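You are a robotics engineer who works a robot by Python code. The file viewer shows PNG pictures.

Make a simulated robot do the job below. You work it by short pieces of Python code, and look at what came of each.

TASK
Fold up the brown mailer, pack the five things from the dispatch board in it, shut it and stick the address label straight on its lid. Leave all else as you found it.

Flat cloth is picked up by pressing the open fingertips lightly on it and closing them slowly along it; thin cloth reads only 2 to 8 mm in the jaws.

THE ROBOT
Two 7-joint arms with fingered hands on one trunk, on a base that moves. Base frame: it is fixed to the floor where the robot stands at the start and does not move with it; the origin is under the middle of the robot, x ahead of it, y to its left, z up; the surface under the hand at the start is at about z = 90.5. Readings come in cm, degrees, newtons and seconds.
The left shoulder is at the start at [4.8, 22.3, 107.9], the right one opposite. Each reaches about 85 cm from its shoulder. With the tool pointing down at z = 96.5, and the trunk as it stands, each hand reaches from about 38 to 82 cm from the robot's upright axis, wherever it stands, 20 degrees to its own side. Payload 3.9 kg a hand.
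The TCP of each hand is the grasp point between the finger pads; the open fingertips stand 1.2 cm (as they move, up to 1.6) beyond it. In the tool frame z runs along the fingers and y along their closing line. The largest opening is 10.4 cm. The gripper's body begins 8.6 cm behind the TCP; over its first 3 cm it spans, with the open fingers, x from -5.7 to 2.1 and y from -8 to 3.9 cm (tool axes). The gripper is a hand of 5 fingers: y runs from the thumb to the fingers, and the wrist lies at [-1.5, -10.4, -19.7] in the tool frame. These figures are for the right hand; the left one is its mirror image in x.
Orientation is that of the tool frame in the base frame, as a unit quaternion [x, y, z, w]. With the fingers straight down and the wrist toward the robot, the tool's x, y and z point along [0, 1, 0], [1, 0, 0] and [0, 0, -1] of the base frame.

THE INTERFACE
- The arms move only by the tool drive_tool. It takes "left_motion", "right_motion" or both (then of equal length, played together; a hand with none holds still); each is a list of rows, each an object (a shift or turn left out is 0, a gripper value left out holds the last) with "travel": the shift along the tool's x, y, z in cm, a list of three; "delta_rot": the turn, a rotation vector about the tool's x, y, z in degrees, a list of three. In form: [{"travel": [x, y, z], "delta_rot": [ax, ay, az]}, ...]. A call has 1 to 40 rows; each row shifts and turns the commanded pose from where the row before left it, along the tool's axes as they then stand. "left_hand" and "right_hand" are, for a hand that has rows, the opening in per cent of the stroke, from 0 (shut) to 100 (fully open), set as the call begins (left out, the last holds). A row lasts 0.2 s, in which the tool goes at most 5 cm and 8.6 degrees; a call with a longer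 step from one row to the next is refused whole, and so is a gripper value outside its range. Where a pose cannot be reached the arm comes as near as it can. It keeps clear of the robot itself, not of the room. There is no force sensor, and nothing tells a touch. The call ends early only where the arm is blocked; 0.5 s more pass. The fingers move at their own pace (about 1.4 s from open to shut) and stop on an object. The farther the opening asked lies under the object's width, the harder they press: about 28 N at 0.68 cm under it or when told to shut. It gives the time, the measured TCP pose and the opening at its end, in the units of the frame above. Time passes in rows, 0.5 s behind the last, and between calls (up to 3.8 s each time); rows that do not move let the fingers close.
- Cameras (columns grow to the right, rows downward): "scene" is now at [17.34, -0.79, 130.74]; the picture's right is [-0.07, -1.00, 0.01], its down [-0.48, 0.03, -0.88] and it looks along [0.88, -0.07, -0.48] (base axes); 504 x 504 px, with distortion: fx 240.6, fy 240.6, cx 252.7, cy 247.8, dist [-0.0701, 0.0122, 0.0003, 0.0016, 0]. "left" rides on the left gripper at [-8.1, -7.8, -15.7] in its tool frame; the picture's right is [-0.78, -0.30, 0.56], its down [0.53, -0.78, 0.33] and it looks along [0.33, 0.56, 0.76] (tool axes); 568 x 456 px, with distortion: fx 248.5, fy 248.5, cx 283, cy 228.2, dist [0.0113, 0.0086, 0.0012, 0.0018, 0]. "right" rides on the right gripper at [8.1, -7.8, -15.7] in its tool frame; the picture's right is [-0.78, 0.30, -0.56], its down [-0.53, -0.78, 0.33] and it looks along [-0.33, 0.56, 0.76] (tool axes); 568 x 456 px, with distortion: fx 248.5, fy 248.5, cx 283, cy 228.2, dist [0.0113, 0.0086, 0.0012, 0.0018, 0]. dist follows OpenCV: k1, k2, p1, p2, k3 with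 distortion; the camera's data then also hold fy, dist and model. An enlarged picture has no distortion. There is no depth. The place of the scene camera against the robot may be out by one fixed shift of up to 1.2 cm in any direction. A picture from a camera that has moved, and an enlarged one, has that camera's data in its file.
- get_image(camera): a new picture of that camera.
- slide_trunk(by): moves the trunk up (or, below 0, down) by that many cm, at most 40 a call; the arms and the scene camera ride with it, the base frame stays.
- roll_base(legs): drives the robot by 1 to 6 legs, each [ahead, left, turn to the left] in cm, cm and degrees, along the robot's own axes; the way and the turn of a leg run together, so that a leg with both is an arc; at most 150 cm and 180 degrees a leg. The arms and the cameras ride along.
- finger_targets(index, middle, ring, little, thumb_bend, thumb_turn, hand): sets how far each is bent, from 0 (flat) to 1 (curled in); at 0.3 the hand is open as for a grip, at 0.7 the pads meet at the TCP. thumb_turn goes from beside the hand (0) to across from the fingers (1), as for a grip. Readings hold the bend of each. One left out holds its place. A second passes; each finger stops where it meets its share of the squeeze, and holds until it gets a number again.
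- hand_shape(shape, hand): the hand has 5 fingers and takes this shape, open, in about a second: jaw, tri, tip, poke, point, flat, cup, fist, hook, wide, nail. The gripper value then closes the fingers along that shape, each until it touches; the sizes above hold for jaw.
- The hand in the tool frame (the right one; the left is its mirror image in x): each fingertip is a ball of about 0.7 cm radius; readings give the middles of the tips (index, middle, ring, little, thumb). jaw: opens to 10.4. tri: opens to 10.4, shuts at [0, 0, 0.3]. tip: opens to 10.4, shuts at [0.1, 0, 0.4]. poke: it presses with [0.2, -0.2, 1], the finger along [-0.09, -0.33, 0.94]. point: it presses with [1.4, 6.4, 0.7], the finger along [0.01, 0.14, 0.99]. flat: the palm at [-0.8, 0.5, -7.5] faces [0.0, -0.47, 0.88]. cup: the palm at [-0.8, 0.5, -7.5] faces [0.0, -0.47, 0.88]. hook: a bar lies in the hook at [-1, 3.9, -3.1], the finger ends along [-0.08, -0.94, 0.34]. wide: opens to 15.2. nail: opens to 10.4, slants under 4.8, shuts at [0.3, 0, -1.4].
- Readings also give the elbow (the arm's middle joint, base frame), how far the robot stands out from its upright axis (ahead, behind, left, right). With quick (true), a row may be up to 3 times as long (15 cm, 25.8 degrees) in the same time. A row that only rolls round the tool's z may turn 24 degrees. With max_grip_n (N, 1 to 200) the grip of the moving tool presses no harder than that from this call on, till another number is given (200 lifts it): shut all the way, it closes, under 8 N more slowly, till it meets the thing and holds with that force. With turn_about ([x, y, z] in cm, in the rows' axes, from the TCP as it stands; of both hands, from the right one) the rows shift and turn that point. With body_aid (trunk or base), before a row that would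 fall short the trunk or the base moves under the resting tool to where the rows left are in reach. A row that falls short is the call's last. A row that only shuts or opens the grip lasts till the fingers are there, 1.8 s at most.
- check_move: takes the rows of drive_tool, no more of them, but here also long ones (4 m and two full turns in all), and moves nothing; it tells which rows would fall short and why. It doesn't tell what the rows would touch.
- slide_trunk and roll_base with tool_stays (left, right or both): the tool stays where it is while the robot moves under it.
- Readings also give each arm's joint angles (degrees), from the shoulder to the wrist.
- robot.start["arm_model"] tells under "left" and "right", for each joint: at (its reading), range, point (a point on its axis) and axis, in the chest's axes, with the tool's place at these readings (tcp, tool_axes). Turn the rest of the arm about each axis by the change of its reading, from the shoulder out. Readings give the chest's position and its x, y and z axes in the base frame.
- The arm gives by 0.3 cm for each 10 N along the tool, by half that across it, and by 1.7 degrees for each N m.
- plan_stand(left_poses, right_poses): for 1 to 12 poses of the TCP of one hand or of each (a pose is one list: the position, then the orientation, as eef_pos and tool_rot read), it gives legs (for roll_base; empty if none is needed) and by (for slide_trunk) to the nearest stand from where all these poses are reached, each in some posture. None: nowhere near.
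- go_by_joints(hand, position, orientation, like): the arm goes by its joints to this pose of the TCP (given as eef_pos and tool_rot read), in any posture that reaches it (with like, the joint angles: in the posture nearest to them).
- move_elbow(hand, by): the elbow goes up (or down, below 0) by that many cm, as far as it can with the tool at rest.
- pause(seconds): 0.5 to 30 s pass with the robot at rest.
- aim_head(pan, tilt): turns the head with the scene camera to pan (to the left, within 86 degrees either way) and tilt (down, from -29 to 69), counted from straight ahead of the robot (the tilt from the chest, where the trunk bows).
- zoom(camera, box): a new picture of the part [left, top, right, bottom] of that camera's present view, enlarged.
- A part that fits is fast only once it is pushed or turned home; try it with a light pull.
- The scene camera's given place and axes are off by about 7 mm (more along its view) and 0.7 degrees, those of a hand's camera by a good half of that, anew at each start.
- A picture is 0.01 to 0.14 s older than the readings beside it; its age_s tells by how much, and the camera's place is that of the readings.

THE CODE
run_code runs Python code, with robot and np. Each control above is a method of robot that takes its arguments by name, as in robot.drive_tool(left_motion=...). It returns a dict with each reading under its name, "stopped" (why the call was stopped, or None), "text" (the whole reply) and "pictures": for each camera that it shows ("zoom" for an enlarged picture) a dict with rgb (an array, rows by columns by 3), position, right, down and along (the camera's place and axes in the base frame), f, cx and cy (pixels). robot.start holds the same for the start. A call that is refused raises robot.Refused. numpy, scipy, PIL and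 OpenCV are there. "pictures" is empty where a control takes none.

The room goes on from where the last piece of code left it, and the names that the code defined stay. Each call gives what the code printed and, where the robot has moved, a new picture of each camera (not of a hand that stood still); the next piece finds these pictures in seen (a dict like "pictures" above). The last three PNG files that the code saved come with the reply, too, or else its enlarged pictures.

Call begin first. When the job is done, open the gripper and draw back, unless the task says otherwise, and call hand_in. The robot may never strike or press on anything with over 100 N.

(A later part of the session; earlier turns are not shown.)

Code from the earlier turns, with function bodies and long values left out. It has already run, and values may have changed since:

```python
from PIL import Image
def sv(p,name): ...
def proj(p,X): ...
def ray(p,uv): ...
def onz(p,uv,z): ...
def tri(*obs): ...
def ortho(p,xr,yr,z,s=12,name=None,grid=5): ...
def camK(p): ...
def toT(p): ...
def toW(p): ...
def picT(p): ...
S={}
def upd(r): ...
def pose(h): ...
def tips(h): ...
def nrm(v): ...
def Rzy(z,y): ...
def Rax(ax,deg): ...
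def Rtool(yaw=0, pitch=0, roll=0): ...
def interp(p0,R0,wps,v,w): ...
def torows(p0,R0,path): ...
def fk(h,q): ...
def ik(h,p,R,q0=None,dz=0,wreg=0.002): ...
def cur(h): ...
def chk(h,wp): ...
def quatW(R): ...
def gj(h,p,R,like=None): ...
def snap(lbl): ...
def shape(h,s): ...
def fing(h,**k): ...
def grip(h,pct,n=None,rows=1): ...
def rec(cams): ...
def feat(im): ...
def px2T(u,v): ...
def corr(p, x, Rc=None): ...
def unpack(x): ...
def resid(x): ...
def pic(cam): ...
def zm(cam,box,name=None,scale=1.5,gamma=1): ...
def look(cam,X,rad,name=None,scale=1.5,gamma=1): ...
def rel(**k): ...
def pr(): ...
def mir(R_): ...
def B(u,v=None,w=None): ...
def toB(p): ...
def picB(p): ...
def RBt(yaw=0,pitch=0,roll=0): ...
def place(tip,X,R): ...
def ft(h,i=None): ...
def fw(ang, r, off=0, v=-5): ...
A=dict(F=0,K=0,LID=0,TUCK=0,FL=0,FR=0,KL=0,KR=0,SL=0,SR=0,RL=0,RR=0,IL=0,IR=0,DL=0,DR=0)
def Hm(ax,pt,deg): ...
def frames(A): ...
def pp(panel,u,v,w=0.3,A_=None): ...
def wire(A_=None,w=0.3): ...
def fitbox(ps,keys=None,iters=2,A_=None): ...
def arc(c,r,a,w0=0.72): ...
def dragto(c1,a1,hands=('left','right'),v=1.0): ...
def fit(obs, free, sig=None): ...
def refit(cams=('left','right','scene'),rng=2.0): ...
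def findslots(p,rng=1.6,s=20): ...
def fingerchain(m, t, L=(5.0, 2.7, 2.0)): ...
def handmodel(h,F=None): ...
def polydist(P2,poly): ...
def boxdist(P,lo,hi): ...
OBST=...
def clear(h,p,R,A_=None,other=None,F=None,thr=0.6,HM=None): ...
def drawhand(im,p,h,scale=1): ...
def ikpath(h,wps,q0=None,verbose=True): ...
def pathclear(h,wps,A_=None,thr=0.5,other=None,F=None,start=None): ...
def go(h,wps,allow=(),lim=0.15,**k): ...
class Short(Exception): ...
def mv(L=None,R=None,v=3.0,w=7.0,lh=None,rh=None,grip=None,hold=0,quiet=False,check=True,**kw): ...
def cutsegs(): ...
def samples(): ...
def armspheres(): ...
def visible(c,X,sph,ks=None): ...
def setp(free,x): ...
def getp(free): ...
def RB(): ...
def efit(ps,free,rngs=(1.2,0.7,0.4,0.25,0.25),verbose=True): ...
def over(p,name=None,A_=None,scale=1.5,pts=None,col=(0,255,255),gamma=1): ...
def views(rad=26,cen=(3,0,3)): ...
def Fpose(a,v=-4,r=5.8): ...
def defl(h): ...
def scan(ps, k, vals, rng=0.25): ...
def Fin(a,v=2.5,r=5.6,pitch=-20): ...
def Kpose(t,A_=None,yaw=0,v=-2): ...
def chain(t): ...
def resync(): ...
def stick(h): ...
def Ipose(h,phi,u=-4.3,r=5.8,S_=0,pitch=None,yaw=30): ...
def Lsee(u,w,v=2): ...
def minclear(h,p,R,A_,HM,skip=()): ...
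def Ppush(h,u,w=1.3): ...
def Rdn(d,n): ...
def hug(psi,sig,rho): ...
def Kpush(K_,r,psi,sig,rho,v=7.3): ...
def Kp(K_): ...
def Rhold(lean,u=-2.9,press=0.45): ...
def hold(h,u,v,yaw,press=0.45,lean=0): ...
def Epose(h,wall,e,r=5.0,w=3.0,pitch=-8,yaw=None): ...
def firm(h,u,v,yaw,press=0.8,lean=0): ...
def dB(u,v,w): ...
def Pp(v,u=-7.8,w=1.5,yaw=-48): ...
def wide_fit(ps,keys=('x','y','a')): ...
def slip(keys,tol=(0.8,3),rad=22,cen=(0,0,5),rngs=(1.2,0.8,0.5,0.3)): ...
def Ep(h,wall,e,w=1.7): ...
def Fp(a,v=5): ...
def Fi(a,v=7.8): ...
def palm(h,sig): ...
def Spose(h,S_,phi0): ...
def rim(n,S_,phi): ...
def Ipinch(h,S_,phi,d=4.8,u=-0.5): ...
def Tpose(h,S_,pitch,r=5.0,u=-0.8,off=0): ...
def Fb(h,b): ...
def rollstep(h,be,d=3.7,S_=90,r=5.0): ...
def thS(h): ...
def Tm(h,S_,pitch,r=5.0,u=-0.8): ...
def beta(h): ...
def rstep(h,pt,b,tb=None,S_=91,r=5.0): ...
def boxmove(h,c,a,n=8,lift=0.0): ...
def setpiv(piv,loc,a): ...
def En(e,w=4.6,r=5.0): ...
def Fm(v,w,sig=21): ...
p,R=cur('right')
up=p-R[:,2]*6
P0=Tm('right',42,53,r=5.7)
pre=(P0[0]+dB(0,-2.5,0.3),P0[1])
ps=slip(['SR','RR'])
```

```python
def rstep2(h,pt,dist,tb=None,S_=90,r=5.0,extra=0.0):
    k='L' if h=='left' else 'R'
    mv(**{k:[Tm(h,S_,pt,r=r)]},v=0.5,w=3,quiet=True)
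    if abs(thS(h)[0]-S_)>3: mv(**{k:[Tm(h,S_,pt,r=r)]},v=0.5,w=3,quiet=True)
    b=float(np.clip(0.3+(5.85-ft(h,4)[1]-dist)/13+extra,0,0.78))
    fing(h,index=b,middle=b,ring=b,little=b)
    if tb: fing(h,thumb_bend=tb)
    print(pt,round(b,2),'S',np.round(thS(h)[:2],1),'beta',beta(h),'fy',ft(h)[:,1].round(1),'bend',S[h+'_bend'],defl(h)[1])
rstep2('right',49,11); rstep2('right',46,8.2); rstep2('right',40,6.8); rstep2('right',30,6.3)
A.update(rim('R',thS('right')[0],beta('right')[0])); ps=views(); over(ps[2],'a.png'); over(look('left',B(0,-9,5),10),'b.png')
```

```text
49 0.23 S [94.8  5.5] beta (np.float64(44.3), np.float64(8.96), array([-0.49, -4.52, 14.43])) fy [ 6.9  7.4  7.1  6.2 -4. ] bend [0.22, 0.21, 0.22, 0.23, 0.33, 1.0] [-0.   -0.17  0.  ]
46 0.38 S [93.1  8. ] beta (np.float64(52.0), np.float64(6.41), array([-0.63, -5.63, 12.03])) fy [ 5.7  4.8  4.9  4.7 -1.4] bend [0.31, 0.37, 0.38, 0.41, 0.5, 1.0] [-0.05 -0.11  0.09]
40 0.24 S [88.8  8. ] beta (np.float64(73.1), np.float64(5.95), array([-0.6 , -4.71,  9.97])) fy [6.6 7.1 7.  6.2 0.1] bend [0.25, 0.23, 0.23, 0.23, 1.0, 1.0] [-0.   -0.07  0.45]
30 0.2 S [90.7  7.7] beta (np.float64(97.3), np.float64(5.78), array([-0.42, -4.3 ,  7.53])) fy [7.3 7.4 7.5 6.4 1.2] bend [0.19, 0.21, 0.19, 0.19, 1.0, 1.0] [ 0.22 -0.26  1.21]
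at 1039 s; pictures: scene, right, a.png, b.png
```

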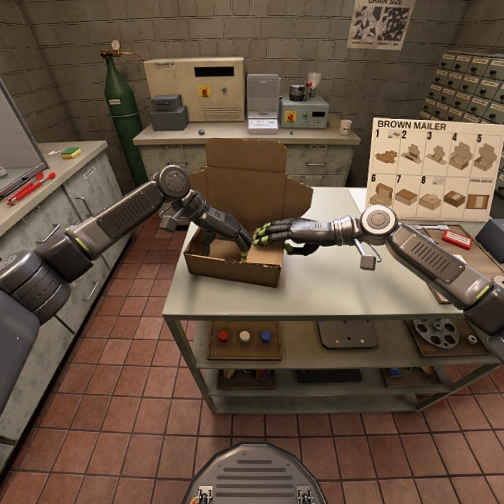

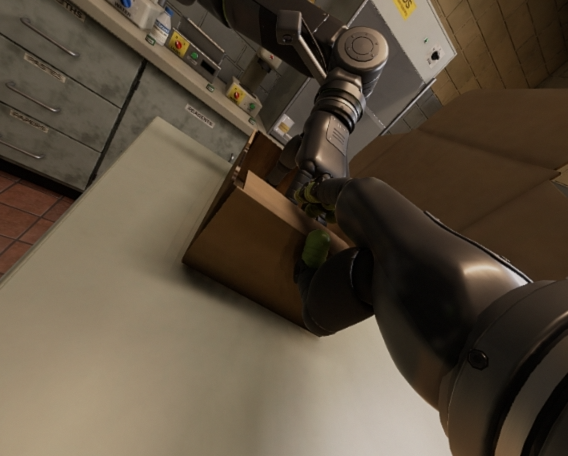

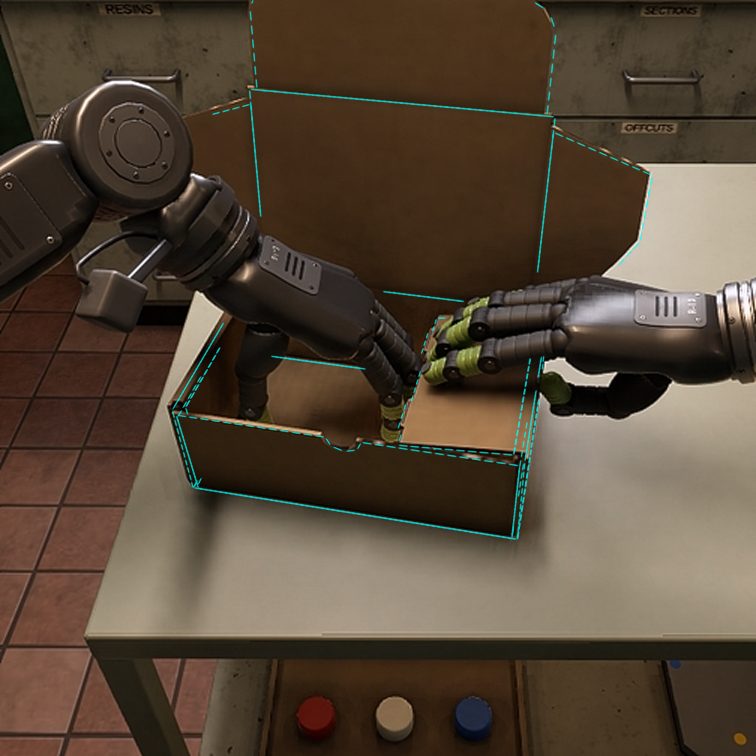

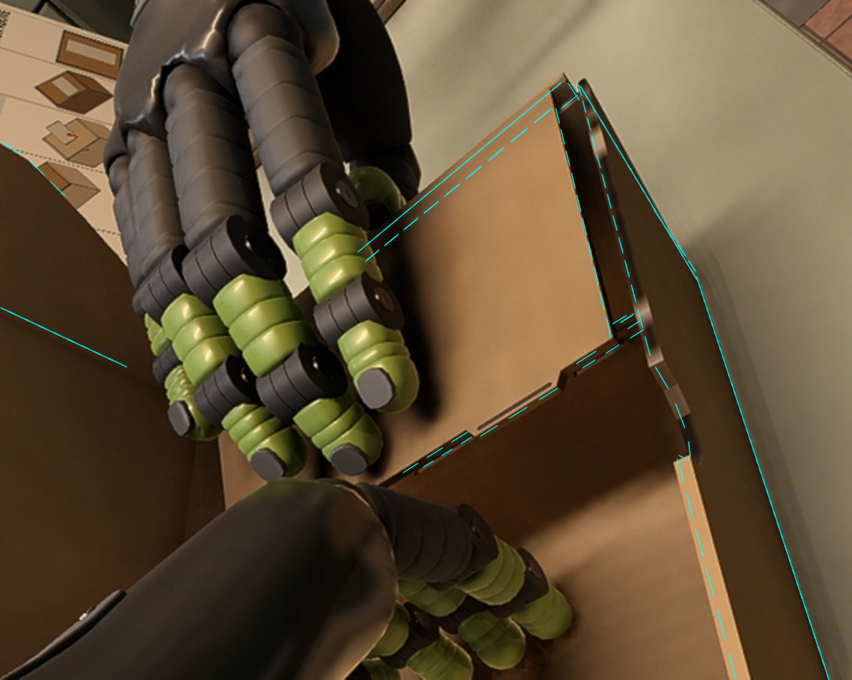

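```python
p,R=cur('right'); print(toB(p),toB(tips('right')).round(1))
mv(R=[(p+dB(0,-0.3,2.2),R)],v=1.0); print(toB(tips('right')).round(1))
p,R=cur('right'); mv(R=[(p+dB(0,-2.5,3),R),(p+dB(0,-6,6),R),(p+dB(0,-11,8),R)],v=1.0)
shape('right','jaw'); upd(robot.pause(seconds=2)); print(ft('right'))
A.update(rim('R',68,72)); ps=views(); efit(ps,['x','y','a','SR','RR'],rngs=(1.5,1,0.6,0.3)); over(ps[2],'a.png'); over(look('left',B(0,-9,5),10),'b.png')
```

```text
[ -0.8  -10.29   2.34] [[ -1.4  -4.5   7.8]
 [  0.5  -4.1   7.2]
 [  2.4  -4.4   8. ]
 [  4.5  -6.2   8.9]
 [ -0.8 -11.7   7.9]]
right at [53.46  7.36  4.7 ] err [ 0.02 -0.05  0.09] rerr 0.2 w 5.93 q [ 62  40 -58  87 117 -51 -57]
[[ -1.6  -4.6   8.8]
 [  0.3  -4.    8.4]
 [  2.1  -4.4   9. ]
 [  4.2  -6.3   9.9]
 [ -1.  -11.8   8.3]]
right at [51.21 -3.42 12.69] err [-0.06 -0.05  0.08] rerr 0.2 w 5.93 q [ 66  54 -51  90 127 -63 -57]
[[ 0.62  5.78  0.34]
 [-1.06  5.87  0.4 ]
 [-2.78  5.87 -0.01]
 [-4.31  5.7  -2.02]
 [-0.01 -5.97  0.21]]
fit {'x': 56.38, 'y': 17.8, 'a': -11.6, 'SR': 70.4, 'RR': 71.5} med res 0.04 n {'SR': 38, 'RR': 0}
at 1047 s; pictures: scene, right, a.png, b.png
```

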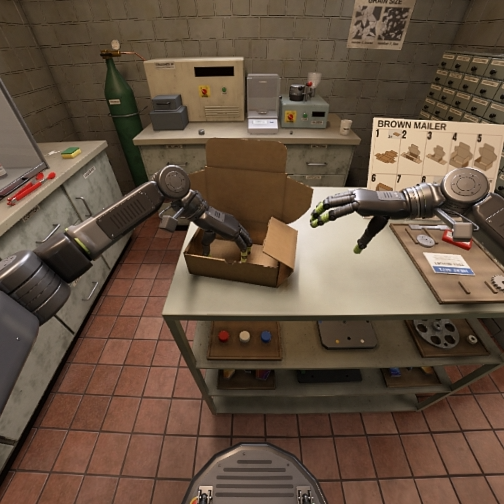

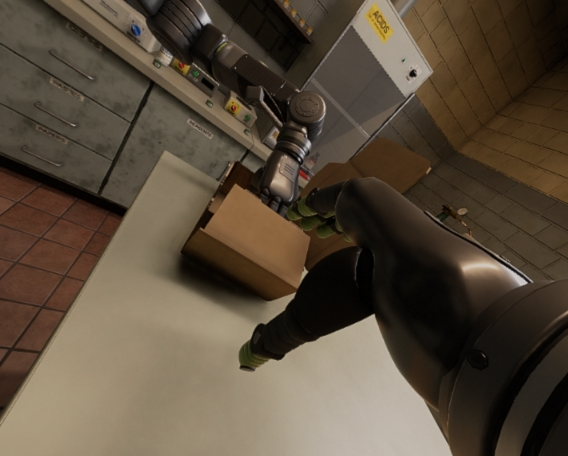

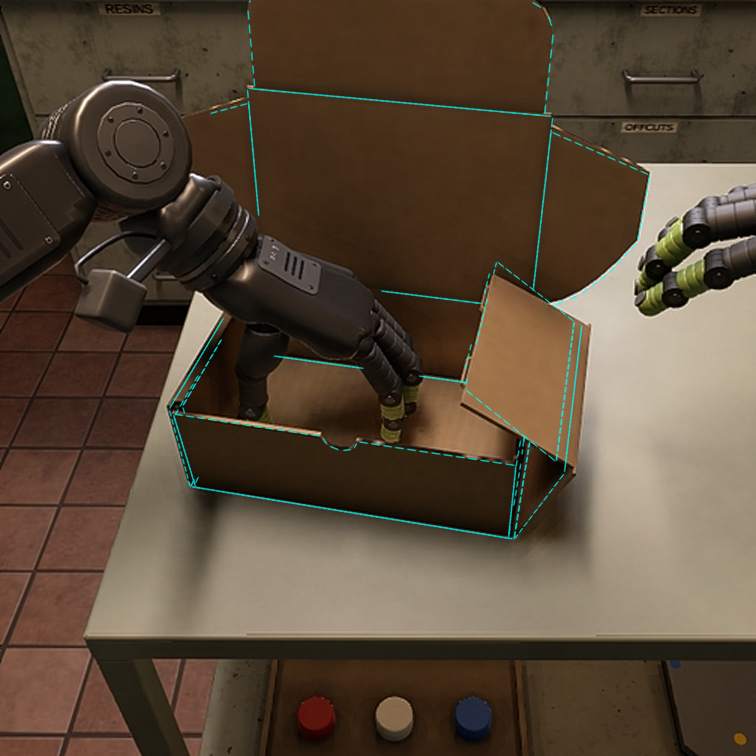

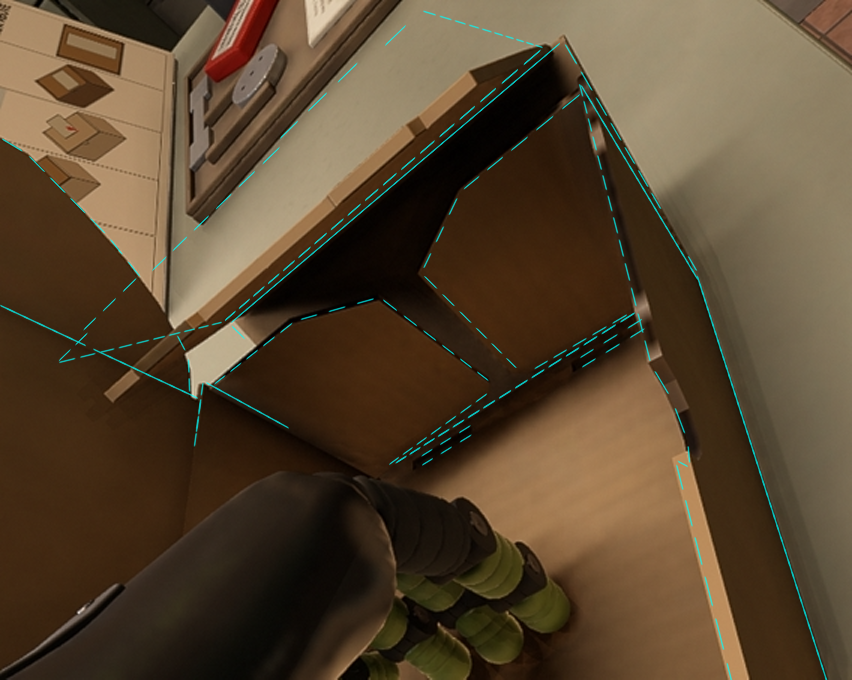

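```python
A.update(rim('R',66,84)); efit(ps,['SR','RR'],rngs=(0.6,0.4,0.3))
def Jpose(h,S_,be,d=4.0,r=5.0,u=-0.6,gap=0.0):
    s=1 if h=='left' else -1; n='L' if s>0 else 'R'; A_=rim(n,S_,be)
    Xf=toB(pp('I'+n,u,s*(18.8+d),-0.72-gap,A_)); Xt=toB(pp('S'+n,u,s*(10.85+r),-0.78,A_)); D=Xf-Xt
    R=RBt(-s*90,np.degrees(np.arctan2(D[2],-s*D[1]))); return place([0,0,0.33],B(*(Xf+Xt)/2),R),(np.linalg.norm(D)-1.5)/0.1035,A_
def Fj(h,pct):
    y=0.75+pct*0.0517; sg=1 if h=='left' else -1
    return np.array([[-0.6*sg,y,0.38],[1.08*sg,y,0.44],[2.75*sg,y+0.05,0],[4.3*sg,y+0.2,-1.2],[0,-y-0.05,0.28]])
for S_,be,d,g in [(66,84,4.4,1.0),(74,84,4.4,1.0),(82,84,4.4,0.6),(88,84,4.3,0),(89,100,4.2,0),(89,120,4.1,0),(89,140,3.9,0),(89,155,3.7,0),(89,168,3.4,0),(90,180,3.0,0)]:
    P,pct,A_=Jpose('right',S_,be,d,gap=g); print(S_,be,round(pct),toB(P[0]).round(1),round(np.degrees(np.arccos(-P[1][2,2]))),clear('right',*P,A_,F=Fj('right',pct),thr=0.3))
```

```text
fit {'SR': 66.4, 'RR': 84.0} med res 0.03 n {'SR': 41, 'RR': 0}
66 84 57 [ -0.6 -12.3   7.8] 63 {'SR:t4': 0.1}
74 84 57 [ -0.6 -11.2   7.9] 55 {'SR:t4': 0.1}
82 84 55 [ -0.6 -10.1   7.7] 44 {'SR:t4': 0.1}
88 84 52 [-0.6 -9.3  7.3] 34 {'SR:t4': 0.1, 'IR:t0': -0.0, 'IR:t1': -0.1}
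89 100 47 [-0.6 -9.1  6.7] 23 {'SR:t4': 0.1, 'IR:t0': -0.0, 'IR:t1': -0.1}
89 120 41 [-0.6 -9.1  6. ] 11 {'SR:t4': 0.1, 'IR:t0': -0.0, 'IR:t1': -0.1, 'IR:t2': 0.3}
89 140 32 [-0.6 -9.5  5.4] 1 {'SR:t4': 0.0, 'IR:t0': -0.0, 'IR:t1': -0.1, 'IR:t2': 0.3, 'HAND:f1-f1': 2.5}
89 155 25 [-0.6 -9.8  5.1] 9 {'SR:t4': 0.0, 'IR:t0': -0.0, 'IR:t1': -0.1, 'IR:t2': 0.2, 'HAND:f1-f1': 2.3}
89 168 17 [ -0.6 -10.2   5. ] 14 {'SR:t4': 0.0, 'IR:t0': -0.0, 'IR:t1': -0.1, 'IR:t2': 0.2, 'HAND:f2-f1': 2.5}
90 180 11 [ -0.6 -10.4   5.1] 16 {'SR:t4': 0.0, 'IR:t0': -0.0, 'IR:t1': -0.0, 'IR:t2': 0.1}
at 1047 s; pictures: none, as the robot has not moved
```

```python
grip('right',75); upd(robot.pause(seconds=0.5)); th0=ft('right',4).copy(); print(th0)
def Tn(h,S_,pitch,t,r=5.0,u=-0.6):
    s=1 if h=='left' else -1; n='L' if s>0 else 'R'
    return place(t,pp('S'+n,u,s*(10.85+r),-0.78,{'S'+n:S_}),RBt(-s*90,pitch))
P0=Tn('right',62,47,th0); pre=(P0[0]+dB(0,-3,1),P0[1])
go('right',[pre,P0],v=2)
for s_,pt in [(72,46),(80,43),(87,40)]:
    P=Tn('right',s_,pt,th0); print(clear('right',*P,rim('R',s_,84),thr=0.3))
    mv(R=[P],v=0.5,w=3,quiet=True); print(s_,thS('right'),ft('right',4))
A.update(rim('R',thS('right')[0],84)); ps=views(); over(ps[2],'a.png')
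```

```text
[ 0.   -4.74  0.27]
Traceback (most recent call last):
  File "code147", line 6, in <module>
    go('right',[pre,P0],v=2)
    ~~^^^^^^^^^^^^^^^^^^^^^^
  File "code42", line 12, in go
    if bad: raise RuntimeError('clearance %s %s'%(h,bad))
            ^^^^^^^^^^^^^^^^^^^^^^^^^^^^^^^^^^^^^^^^^^^^^
RuntimeError: clearance right {'IR:t0': -0.4, 'IR:t1': -0.5, 'IR:t2': 0.0}
at 1049 s; pictures: scene, right
```

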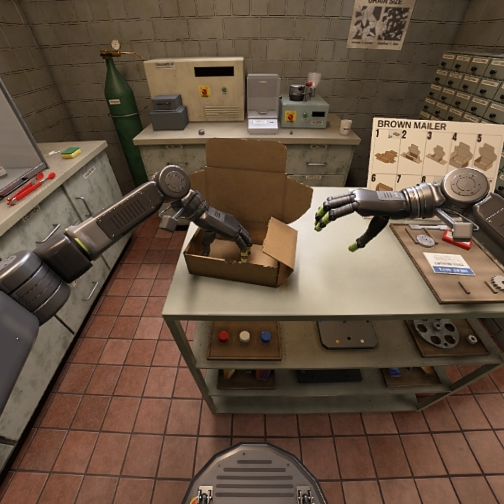

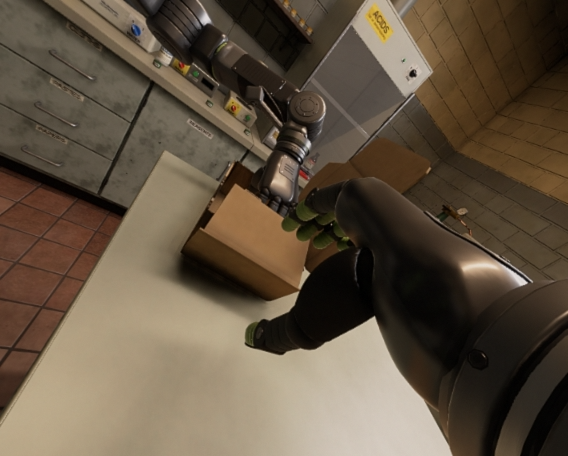

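```python
P0=Tn('right',63,54,th0,r=5.5); pre=(P0[0]+dB(0,-3,1.5),P0[1])
go('right',[pre,P0],v=2)
for s_,pt,r in [(72,51,5.4),(80,46,5.2),(87,41,5.1)]:
    P=Tn('right',s_,pt,th0,r=r); print(clear('right',*P,rim('R',s_,84),thr=0.3))
    mv(R=[P],v=0.5,w=3,quiet=True); print(s_,thS('right'),ft('right',4))
A.update(rim('R',thS('right')[0],84)); ps=views(); over(ps[2],'a.png')
```

```text
near: {'SR:t4': 0.3}
right at [53.41  6.48  8.86] err [-0.05 -0.07  0.17] rerr 0.2 w 7.9 q [ 49  40 -44  85 140 -50 -79]
{'SR:t4': 0.0}
72 (np.float64(70.54413086266553), np.float64(5.555964314888457), array([ -0.73, -13.58,   5.08])) [ 0.   -4.74  0.27]
{'SR:t4': 0.0}
80 (np.float64(77.7200862221203), np.float64(5.264512065883026), array([ -0.55, -12.88,   5.1 ])) [ 0.   -4.74  0.27]
{'SR:t4': -0.0}
87 (np.float64(84.2183119535104), np.float64(5.239904896377278), array([ -0.53, -12.3 ,   5.27])) [ 0.   -4.74  0.27]
at 1054 s; pictures: scene, right, a.png
```

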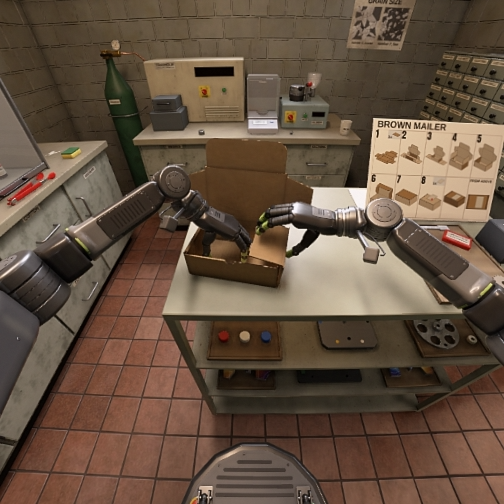

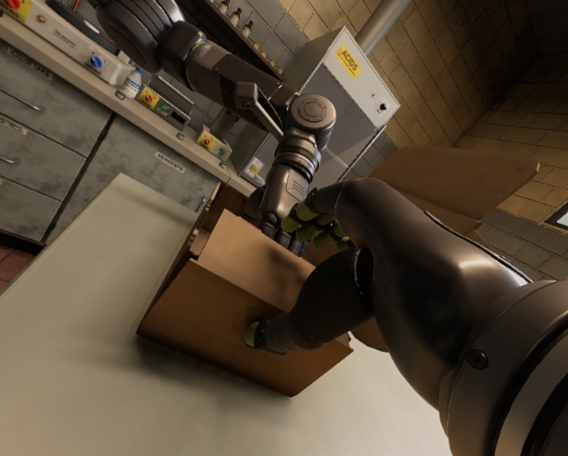

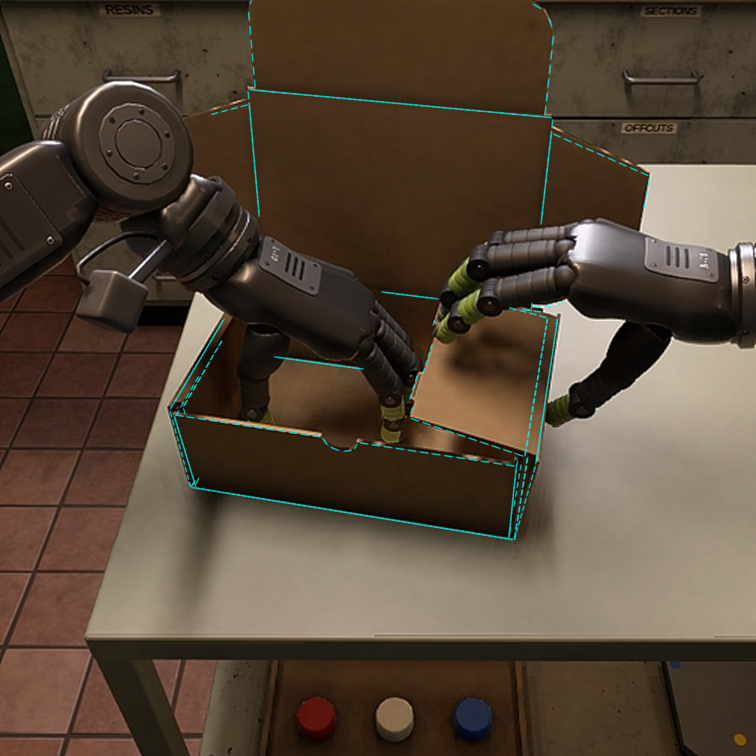

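```python
def jstep(h,S_,be,d,gap=0,dp=0,**k):
    P,pct,A_=Jpose(h,S_,be,d,gap=gap,**k); a={'L':[P],'lh':pct+dp} if h=='left' else {'R':[P],'rh':pct+dp}
    mv(**a,v=0.6,w=5,quiet=True); print(be,round(pct),'S',np.round(thS(h)[:2],1),'beta',beta(h),'fy',ft(h)[:,1].round(1),defl(h)[1])
jstep('right',90,84,5.0,gap=0.8); jstep('right',90,84,4.4); jstep('right',90,98,4.2); jstep('right',90,112,4.1); jstep('right',90,126,4.0); jstep('right',90,140,3.9)
A.update(rim('R',thS('right')[0],beta('right')[0])); ps=views(); over(ps[2],'a.png'); over(look('left',B(0,-9,4),9),'b.png')
```

```text
84 61 S [84.8  4.8] beta (np.float64(74.9), np.float64(4.95), array([-0.42, -5.6 ,  9.53])) fy [ 3.7  4.1  3.6  3.8 -4.2] [-0.11 -0.25 -0.05]
84 53 S [86.9  4.9] beta (np.float64(82.5), np.float64(4.48), array([-0.31, -5.82,  8.85])) fy [ 3.4  3.7  3.3  3.4 -3.7] [-0.02 -0.08  0.07]
98 48 S [92.   5.2] beta (np.float64(102.7), np.float64(3.41), array([-0.34, -6.63,  7.5 ])) fy [ 2.5  2.7  2.4  2.5 -2.8] [-0.08 -0.19  0.1 ]
112 43 S [88.7  5.2] beta (np.float64(112.5), np.float64(3.93), array([-0.18, -6.19,  6.7 ])) fy [ 2.8  2.9  2.5  2.7 -3. ] [ 0.13 -0.1   0.11]
126 38 S [88.1  5.2] beta (np.float64(125.9), np.float64(3.83), array([-0.32, -6.54,  5.86])) fy [ 2.6  2.7  2.7  2.9 -2.8] [-0.   -0.09  0.15]
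140 32 S [93.8  5. ] beta (np.float64(140.1), np.float64(3.94), array([-0.39, -6.96,  4.93])) fy [ 2.3  2.5  2.1  2.2 -2.1] [-0.04  0.02  0.01]
at 1059 s; pictures: scene, right, a.png, b.png
```

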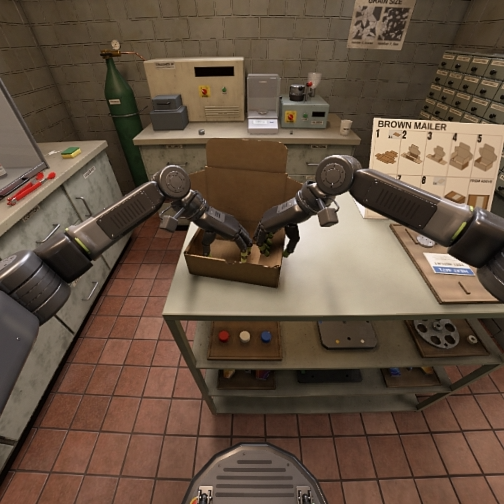

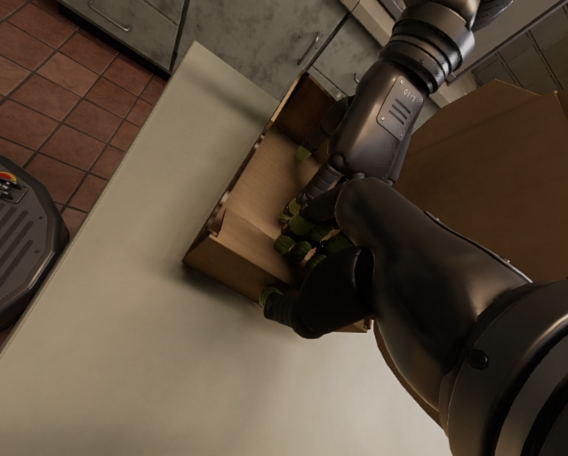

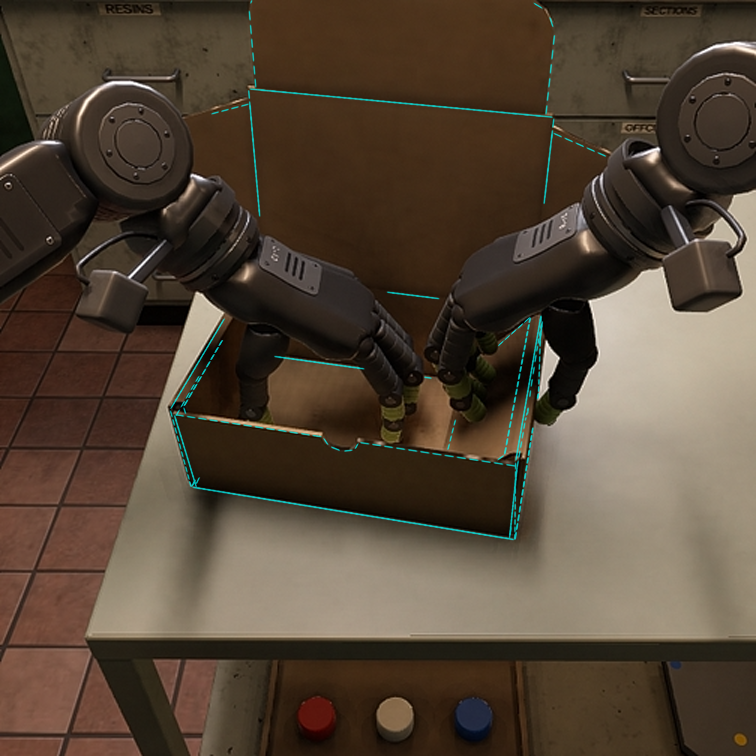

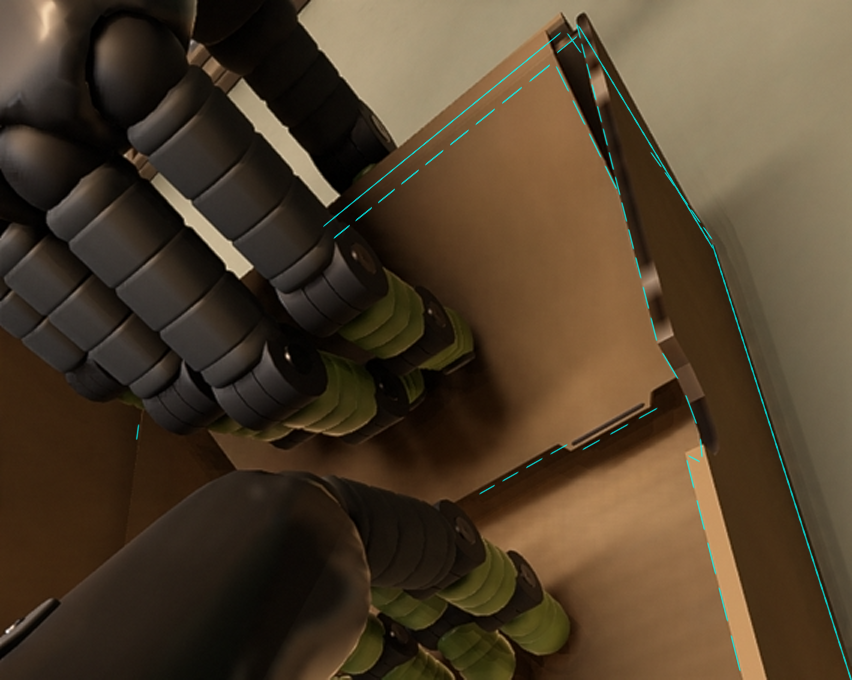

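```python
jstep('right',90,153,3.7); jstep('right',90,165,3.4)
P,pct,A_=Jpose('right',90,178,2.9)
mv(R=[P],rh=0,grip=30,v=0.3,w=3,hold=6); print(S['right_width'],thS('right'),beta('right'),defl('right'))
A.update(SR=90,RR=90,IR=90); ps=views(); efit(ps,['x','y','a','F','K'],rngs=(0.8,0.5,0.3,0.25))
def gam(q,name,g=0.55,sz=None):
    im=Image.fromarray(np.clip(255*(q['rgb']/255.)**g,0,255).astype(np.uint8)); (im.resize(sz) if sz else im).save(name)
gam(look('left',B(0,-10,0.5),6),'b.png',sz=(1000,803)); gam(look('left',B(3.6,-10,0.5),2.5),'a.png',sz=(1000,803))
```

```text
153 25 S [94.   5.2] beta (np.float64(154.8), np.float64(3.42), array([-0.45, -7.9 ,  4.67])) fy [ 1.8  2.   2.   1.8 -1.7] [-0.13  0.01  0.2 ]
165 19 S [93.8  5.3] beta (np.float64(164.3), np.float64(2.98), array([-0.37, -8.51,  4.77])) fy [ 1.6  1.7  1.5  1.4 -1.4] [-0.05 -0.02  0.31]
right at [53.75  7.97  5.49] err [0.05 0.24 0.24] rerr 0.6 w 1.62 q [ 91  26 -84  78  99 -72 -28]
1.62 (np.float64(92.56215515789069), np.float64(5.313826477569015), array([ -0.57, -11.54,   5.5 ])) (np.float64(166.1), np.float64(3.07), array([-0.39, -8.57,  4.63])) (array([ 0.4, -0.4,  0.3]), array([0.05, 0.24, 0.24]))
fit {'x': 56.29, 'y': 17.78, 'a': -11.6, 'F': 88.2, 'K': 86.9} med res 0.05 n {'F': 89, 'K': 0}
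at 1063 s; pictures: scene, right, b.png, a.png
```

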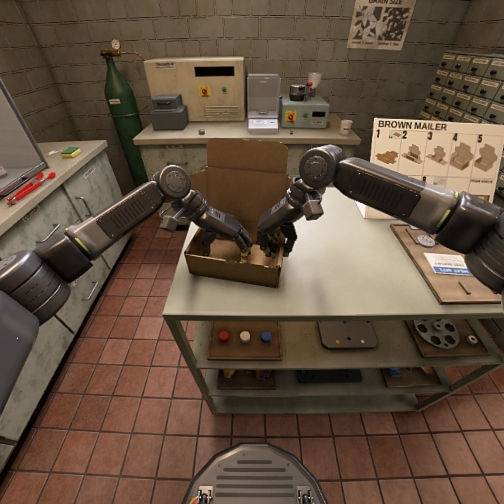

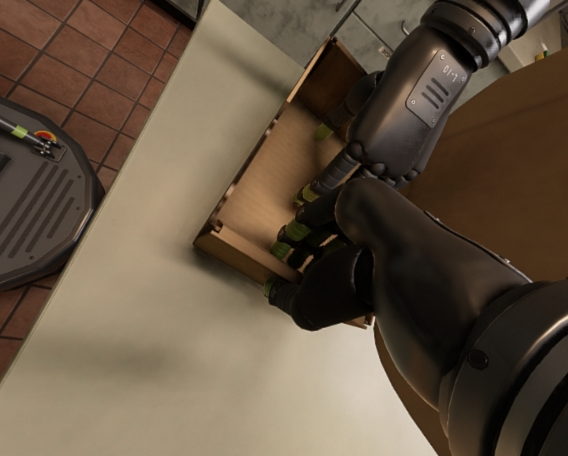

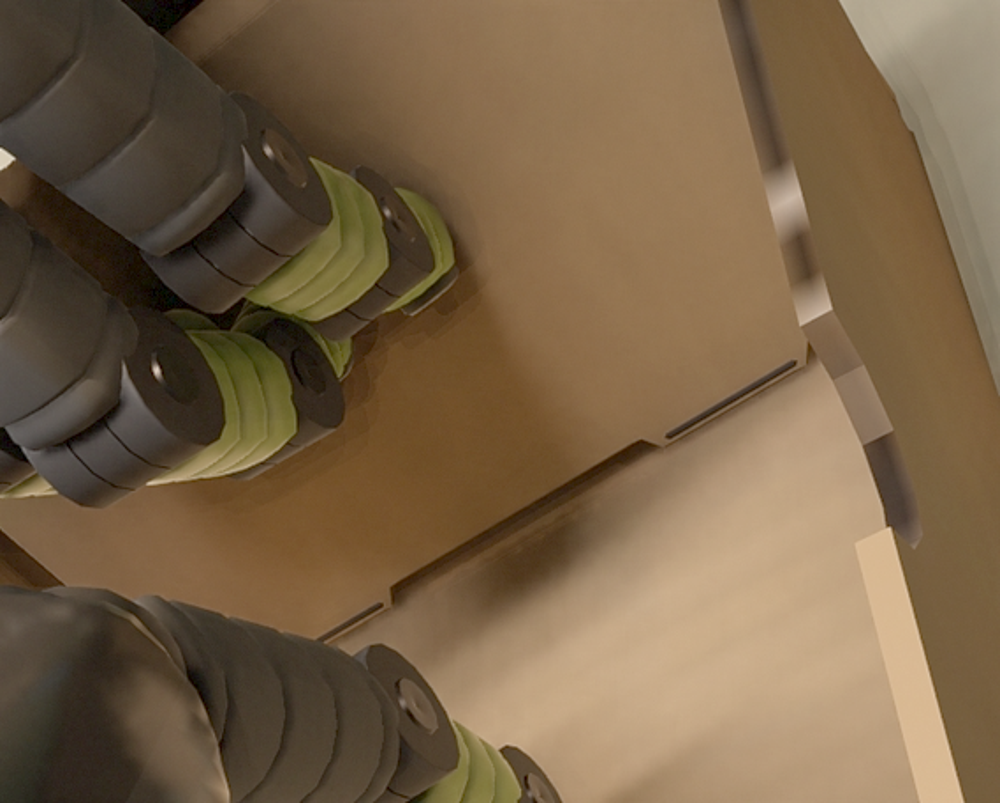

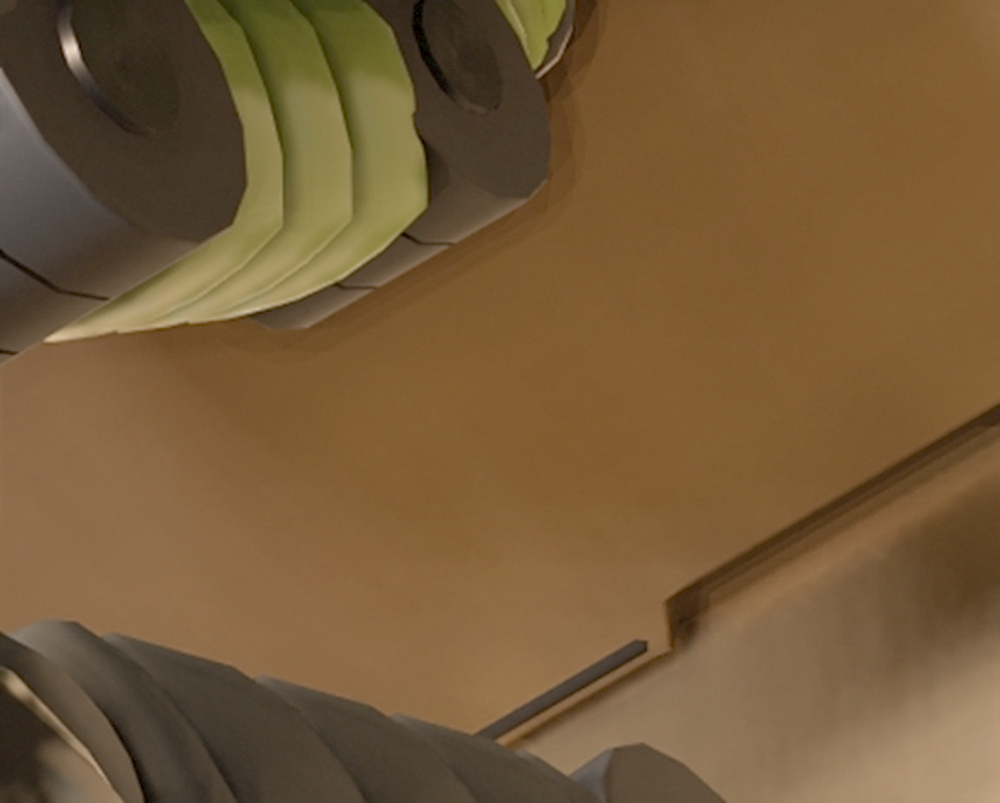

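```python
p,R=cur('right')
mv(R=[(p+dB(0,-0.4,0.35),R)],v=0.25); print(S['right_width'],thS('right'),beta('right'))
grip('right',0,35,rows=4); upd(robot.pause(seconds=0.5)); print(S['right_width'],ft('right').round(1),thS('right'),beta('right'),defl('right'))
ps=views(); efit(ps,['x','y','a','F','K'],rngs=(0.8,0.5,0.3,0.25))
gam(look('left',B(0,-10,0.5),6),'b.png',sz=(1000,803))
```

```text
right at [53.56  7.4   5.64] err [-0.06  0.06  0.04] rerr 0.5 w 1.6 q [ 92  26 -84  79  99 -73 -28]
1.6 (np.float64(88.50509202849392), np.float64(5.434504850942575), array([ -0.66, -11.92,   5.56])) (np.float64(177.6), np.float64(2.6), array([-0.41, -9.17,  4.83]))
1.6 [[ 0.7  1.5  0.4]
 [-1.1  1.7  0.4]
 [-2.6  1.4  0. ]
 [-4.3  1.4 -1.2]
 [ 0.1 -1.2  0.3]] (np.float64(88.45608175648714), np.float64(5.425420047705092), array([ -0.64, -11.93,   5.55])) (np.float64(179.2), np.float64(2.56), array([-0.39, -9.25,  4.86])) (array([ 0.3, -0.3,  0.3]), array([-0.05,  0.06,  0.03]))
fit {'x': 56.27, 'y': 17.63, 'a': -12.0, 'F': 87.7, 'K': 86.1} med res 0.06 n {'F': 88, 'K': 0}
at 1066 s; pictures: scene, right, b.png
```

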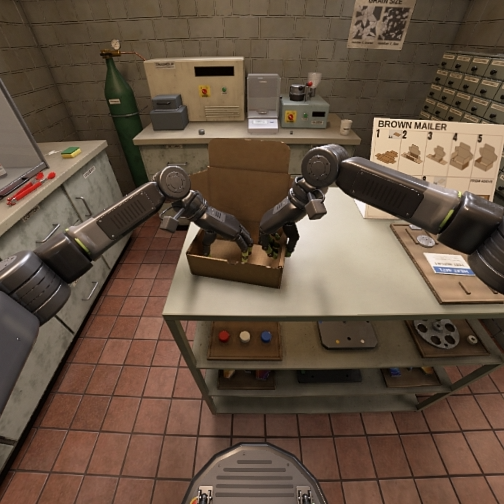

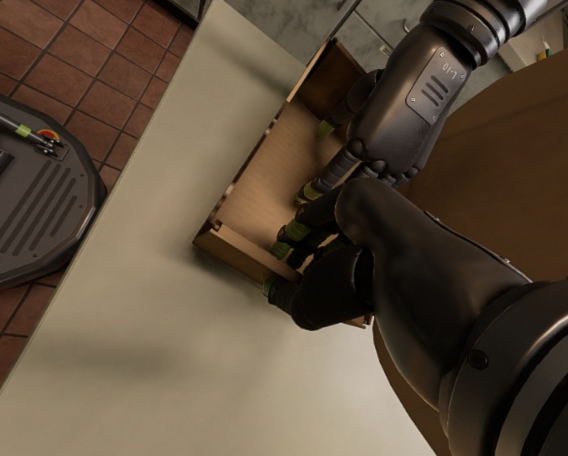

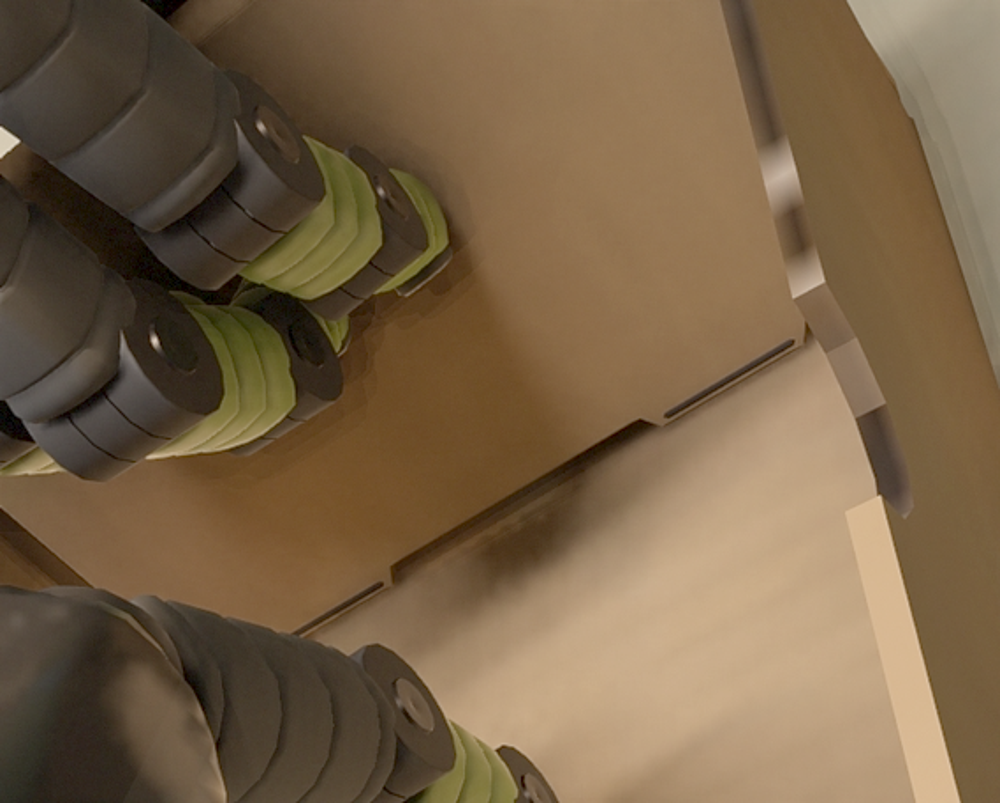

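```python
P,pct,A_=Jpose('right',90,162,4.9,r=3.1); print(pct,toB(P[0]),clear('right',*P,A_,F=Fj('right',pct),thr=0.8))
p,R=cur('right'); mv(R=[(p+dB(0,0.5,0),R)],rh=22,v=0.3,hold=2); print(ft('right')[:,1],thS('right'),beta('right'))
mv(R=[P],rh=max(pct,27),v=0.4,w=3,hold=1); print(ft('right')[:,1],thS('right'),beta('right'))
P2,pct,A_=Jpose('right',90,176,4.6,r=3.1); P2=(P2[0],P[1])
mv(R=[P2],rh=0,grip=35,v=0.2,w=3,hold=6); print(S['right_width'],ft('right')[:,1],thS('right'),beta('right'),defl('right'))
ps=views(); efit(ps,['x','y','a','F','K'],rngs=(0.8,0.5,0.3,0.25))
gam(look('left',B(0,-10,0.5),6),'b.png',sz=(1000,803))
```

```text
23.933286287685164 [-0.6  -9.78  3.47] {'FR:t4': 0.4, 'SR:t4': 0.0, 'IR:t0': -0.0, 'IR:t1': -0.0, 'IR:t2': 0.2, 'IR:t3': 0.7, 'HAND:f1-f0': 2.2}
right at [53.59  7.62  5.72] err [-0.14 -0.2   0.12] rerr 0.3 w 1.95 q [ 92  26 -84  78  99 -73 -28]
[ 1.72  1.73  1.6   1.55 -1.65] (np.float64(87.4259789794942), np.float64(5.589447514339876), array([ -0.46, -12.03,   5.69])) (np.float64(168.7), np.float64(2.76), array([-0.29, -8.76,  4.86]))
right at [53.6   8.11  3.65] err [-0.05 -0.09  0.11] rerr 0.2 w 2.69 q [ 86  30 -82  82 100 -64 -31]
[ 2.03  2.12  1.99  1.92 -2.07] (np.float64(86.85914454368887), np.float64(3.284752738377545), array([ -0.68, -11.96,   3.38])) (np.float64(162.1), np.float64(4.87), array([-0.4 , -7.83,  3.04]))
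right at [53.47  7.23  3.44] err [-0.07 -0.42 -0.03] rerr 0.3 w 1.02 q [ 86  32 -82  82 101 -64 -32]
1.02 [ 1.    1.12  1.16  1.07 -0.78] (np.float64(94.33486336154463), np.float64(3.0941179604427713), array([ -0.59, -11.54,   3.31])) (np.float64(185.8), np.float64(4.29), array([-0.28, -9.71,  3.04])) (array([-0.2,  0.2,  0.2]), array([-0.07, -0.42, -0.03]))
fit {'x': 56.26, 'y': 17.56, 'a': -12.0, 'F': 87.7, 'K': 86.9} med res 0.06 n {'F': 88, 'K': 0}
at 1072 s; pictures: scene, right, b.png
```

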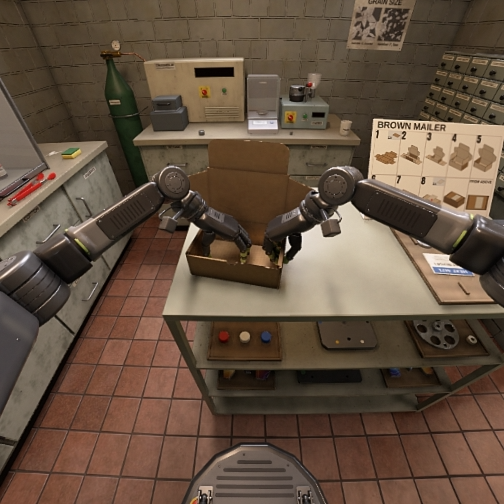

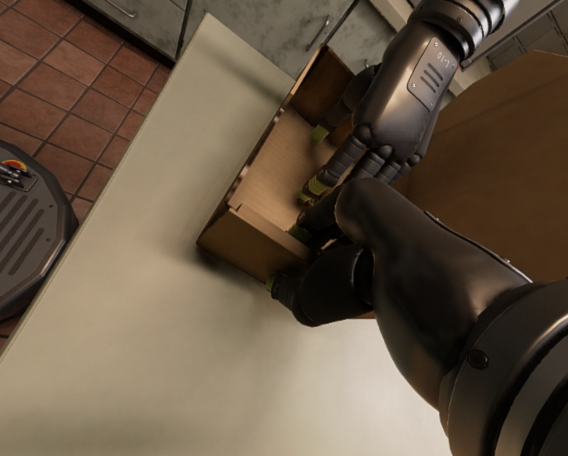

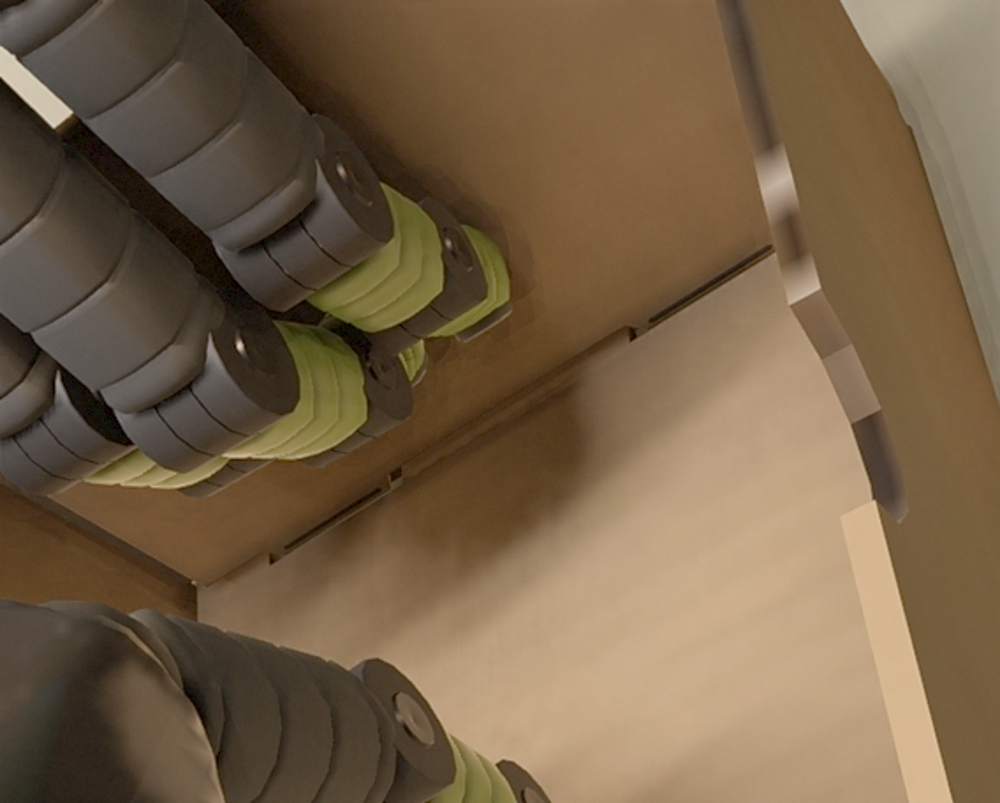

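```python
upd(robot.pause(seconds=2))
grip('right',22,200,rows=2); grip('right',42,rows=2); upd(robot.pause(seconds=0.5))
p,R=cur('right'); go('right',[(p+[0,0,9],R),(B(-3,-20,18),R)],v=2.5)
ps=views(); efit(ps,['x','y','a','F','K','SR','LID'],rngs=(0.6,0.4,0.25))
gam(look('left',B(0,-10,2),7),'b.png',sz=(1000,803)); over(ps[2],'a.png')
```

```text
right at [49.07 -1.48 18.23] err [-0.1  -0.11  0.16] rerr 0.2 w 4.39 q [100  45 -76  90 112 -80 -30]
fit {'x': 56.26, 'y': 17.57, 'a': -12.0, 'F': 88.0, 'K': 87.2, 'SR': 89.0, 'LID': -5.3} med res 0.03 n {'F': 89, 'K': 0, 'SR': 33, 'LID': 0}
at 1081 s; pictures: scene, right, b.png, a.png
```

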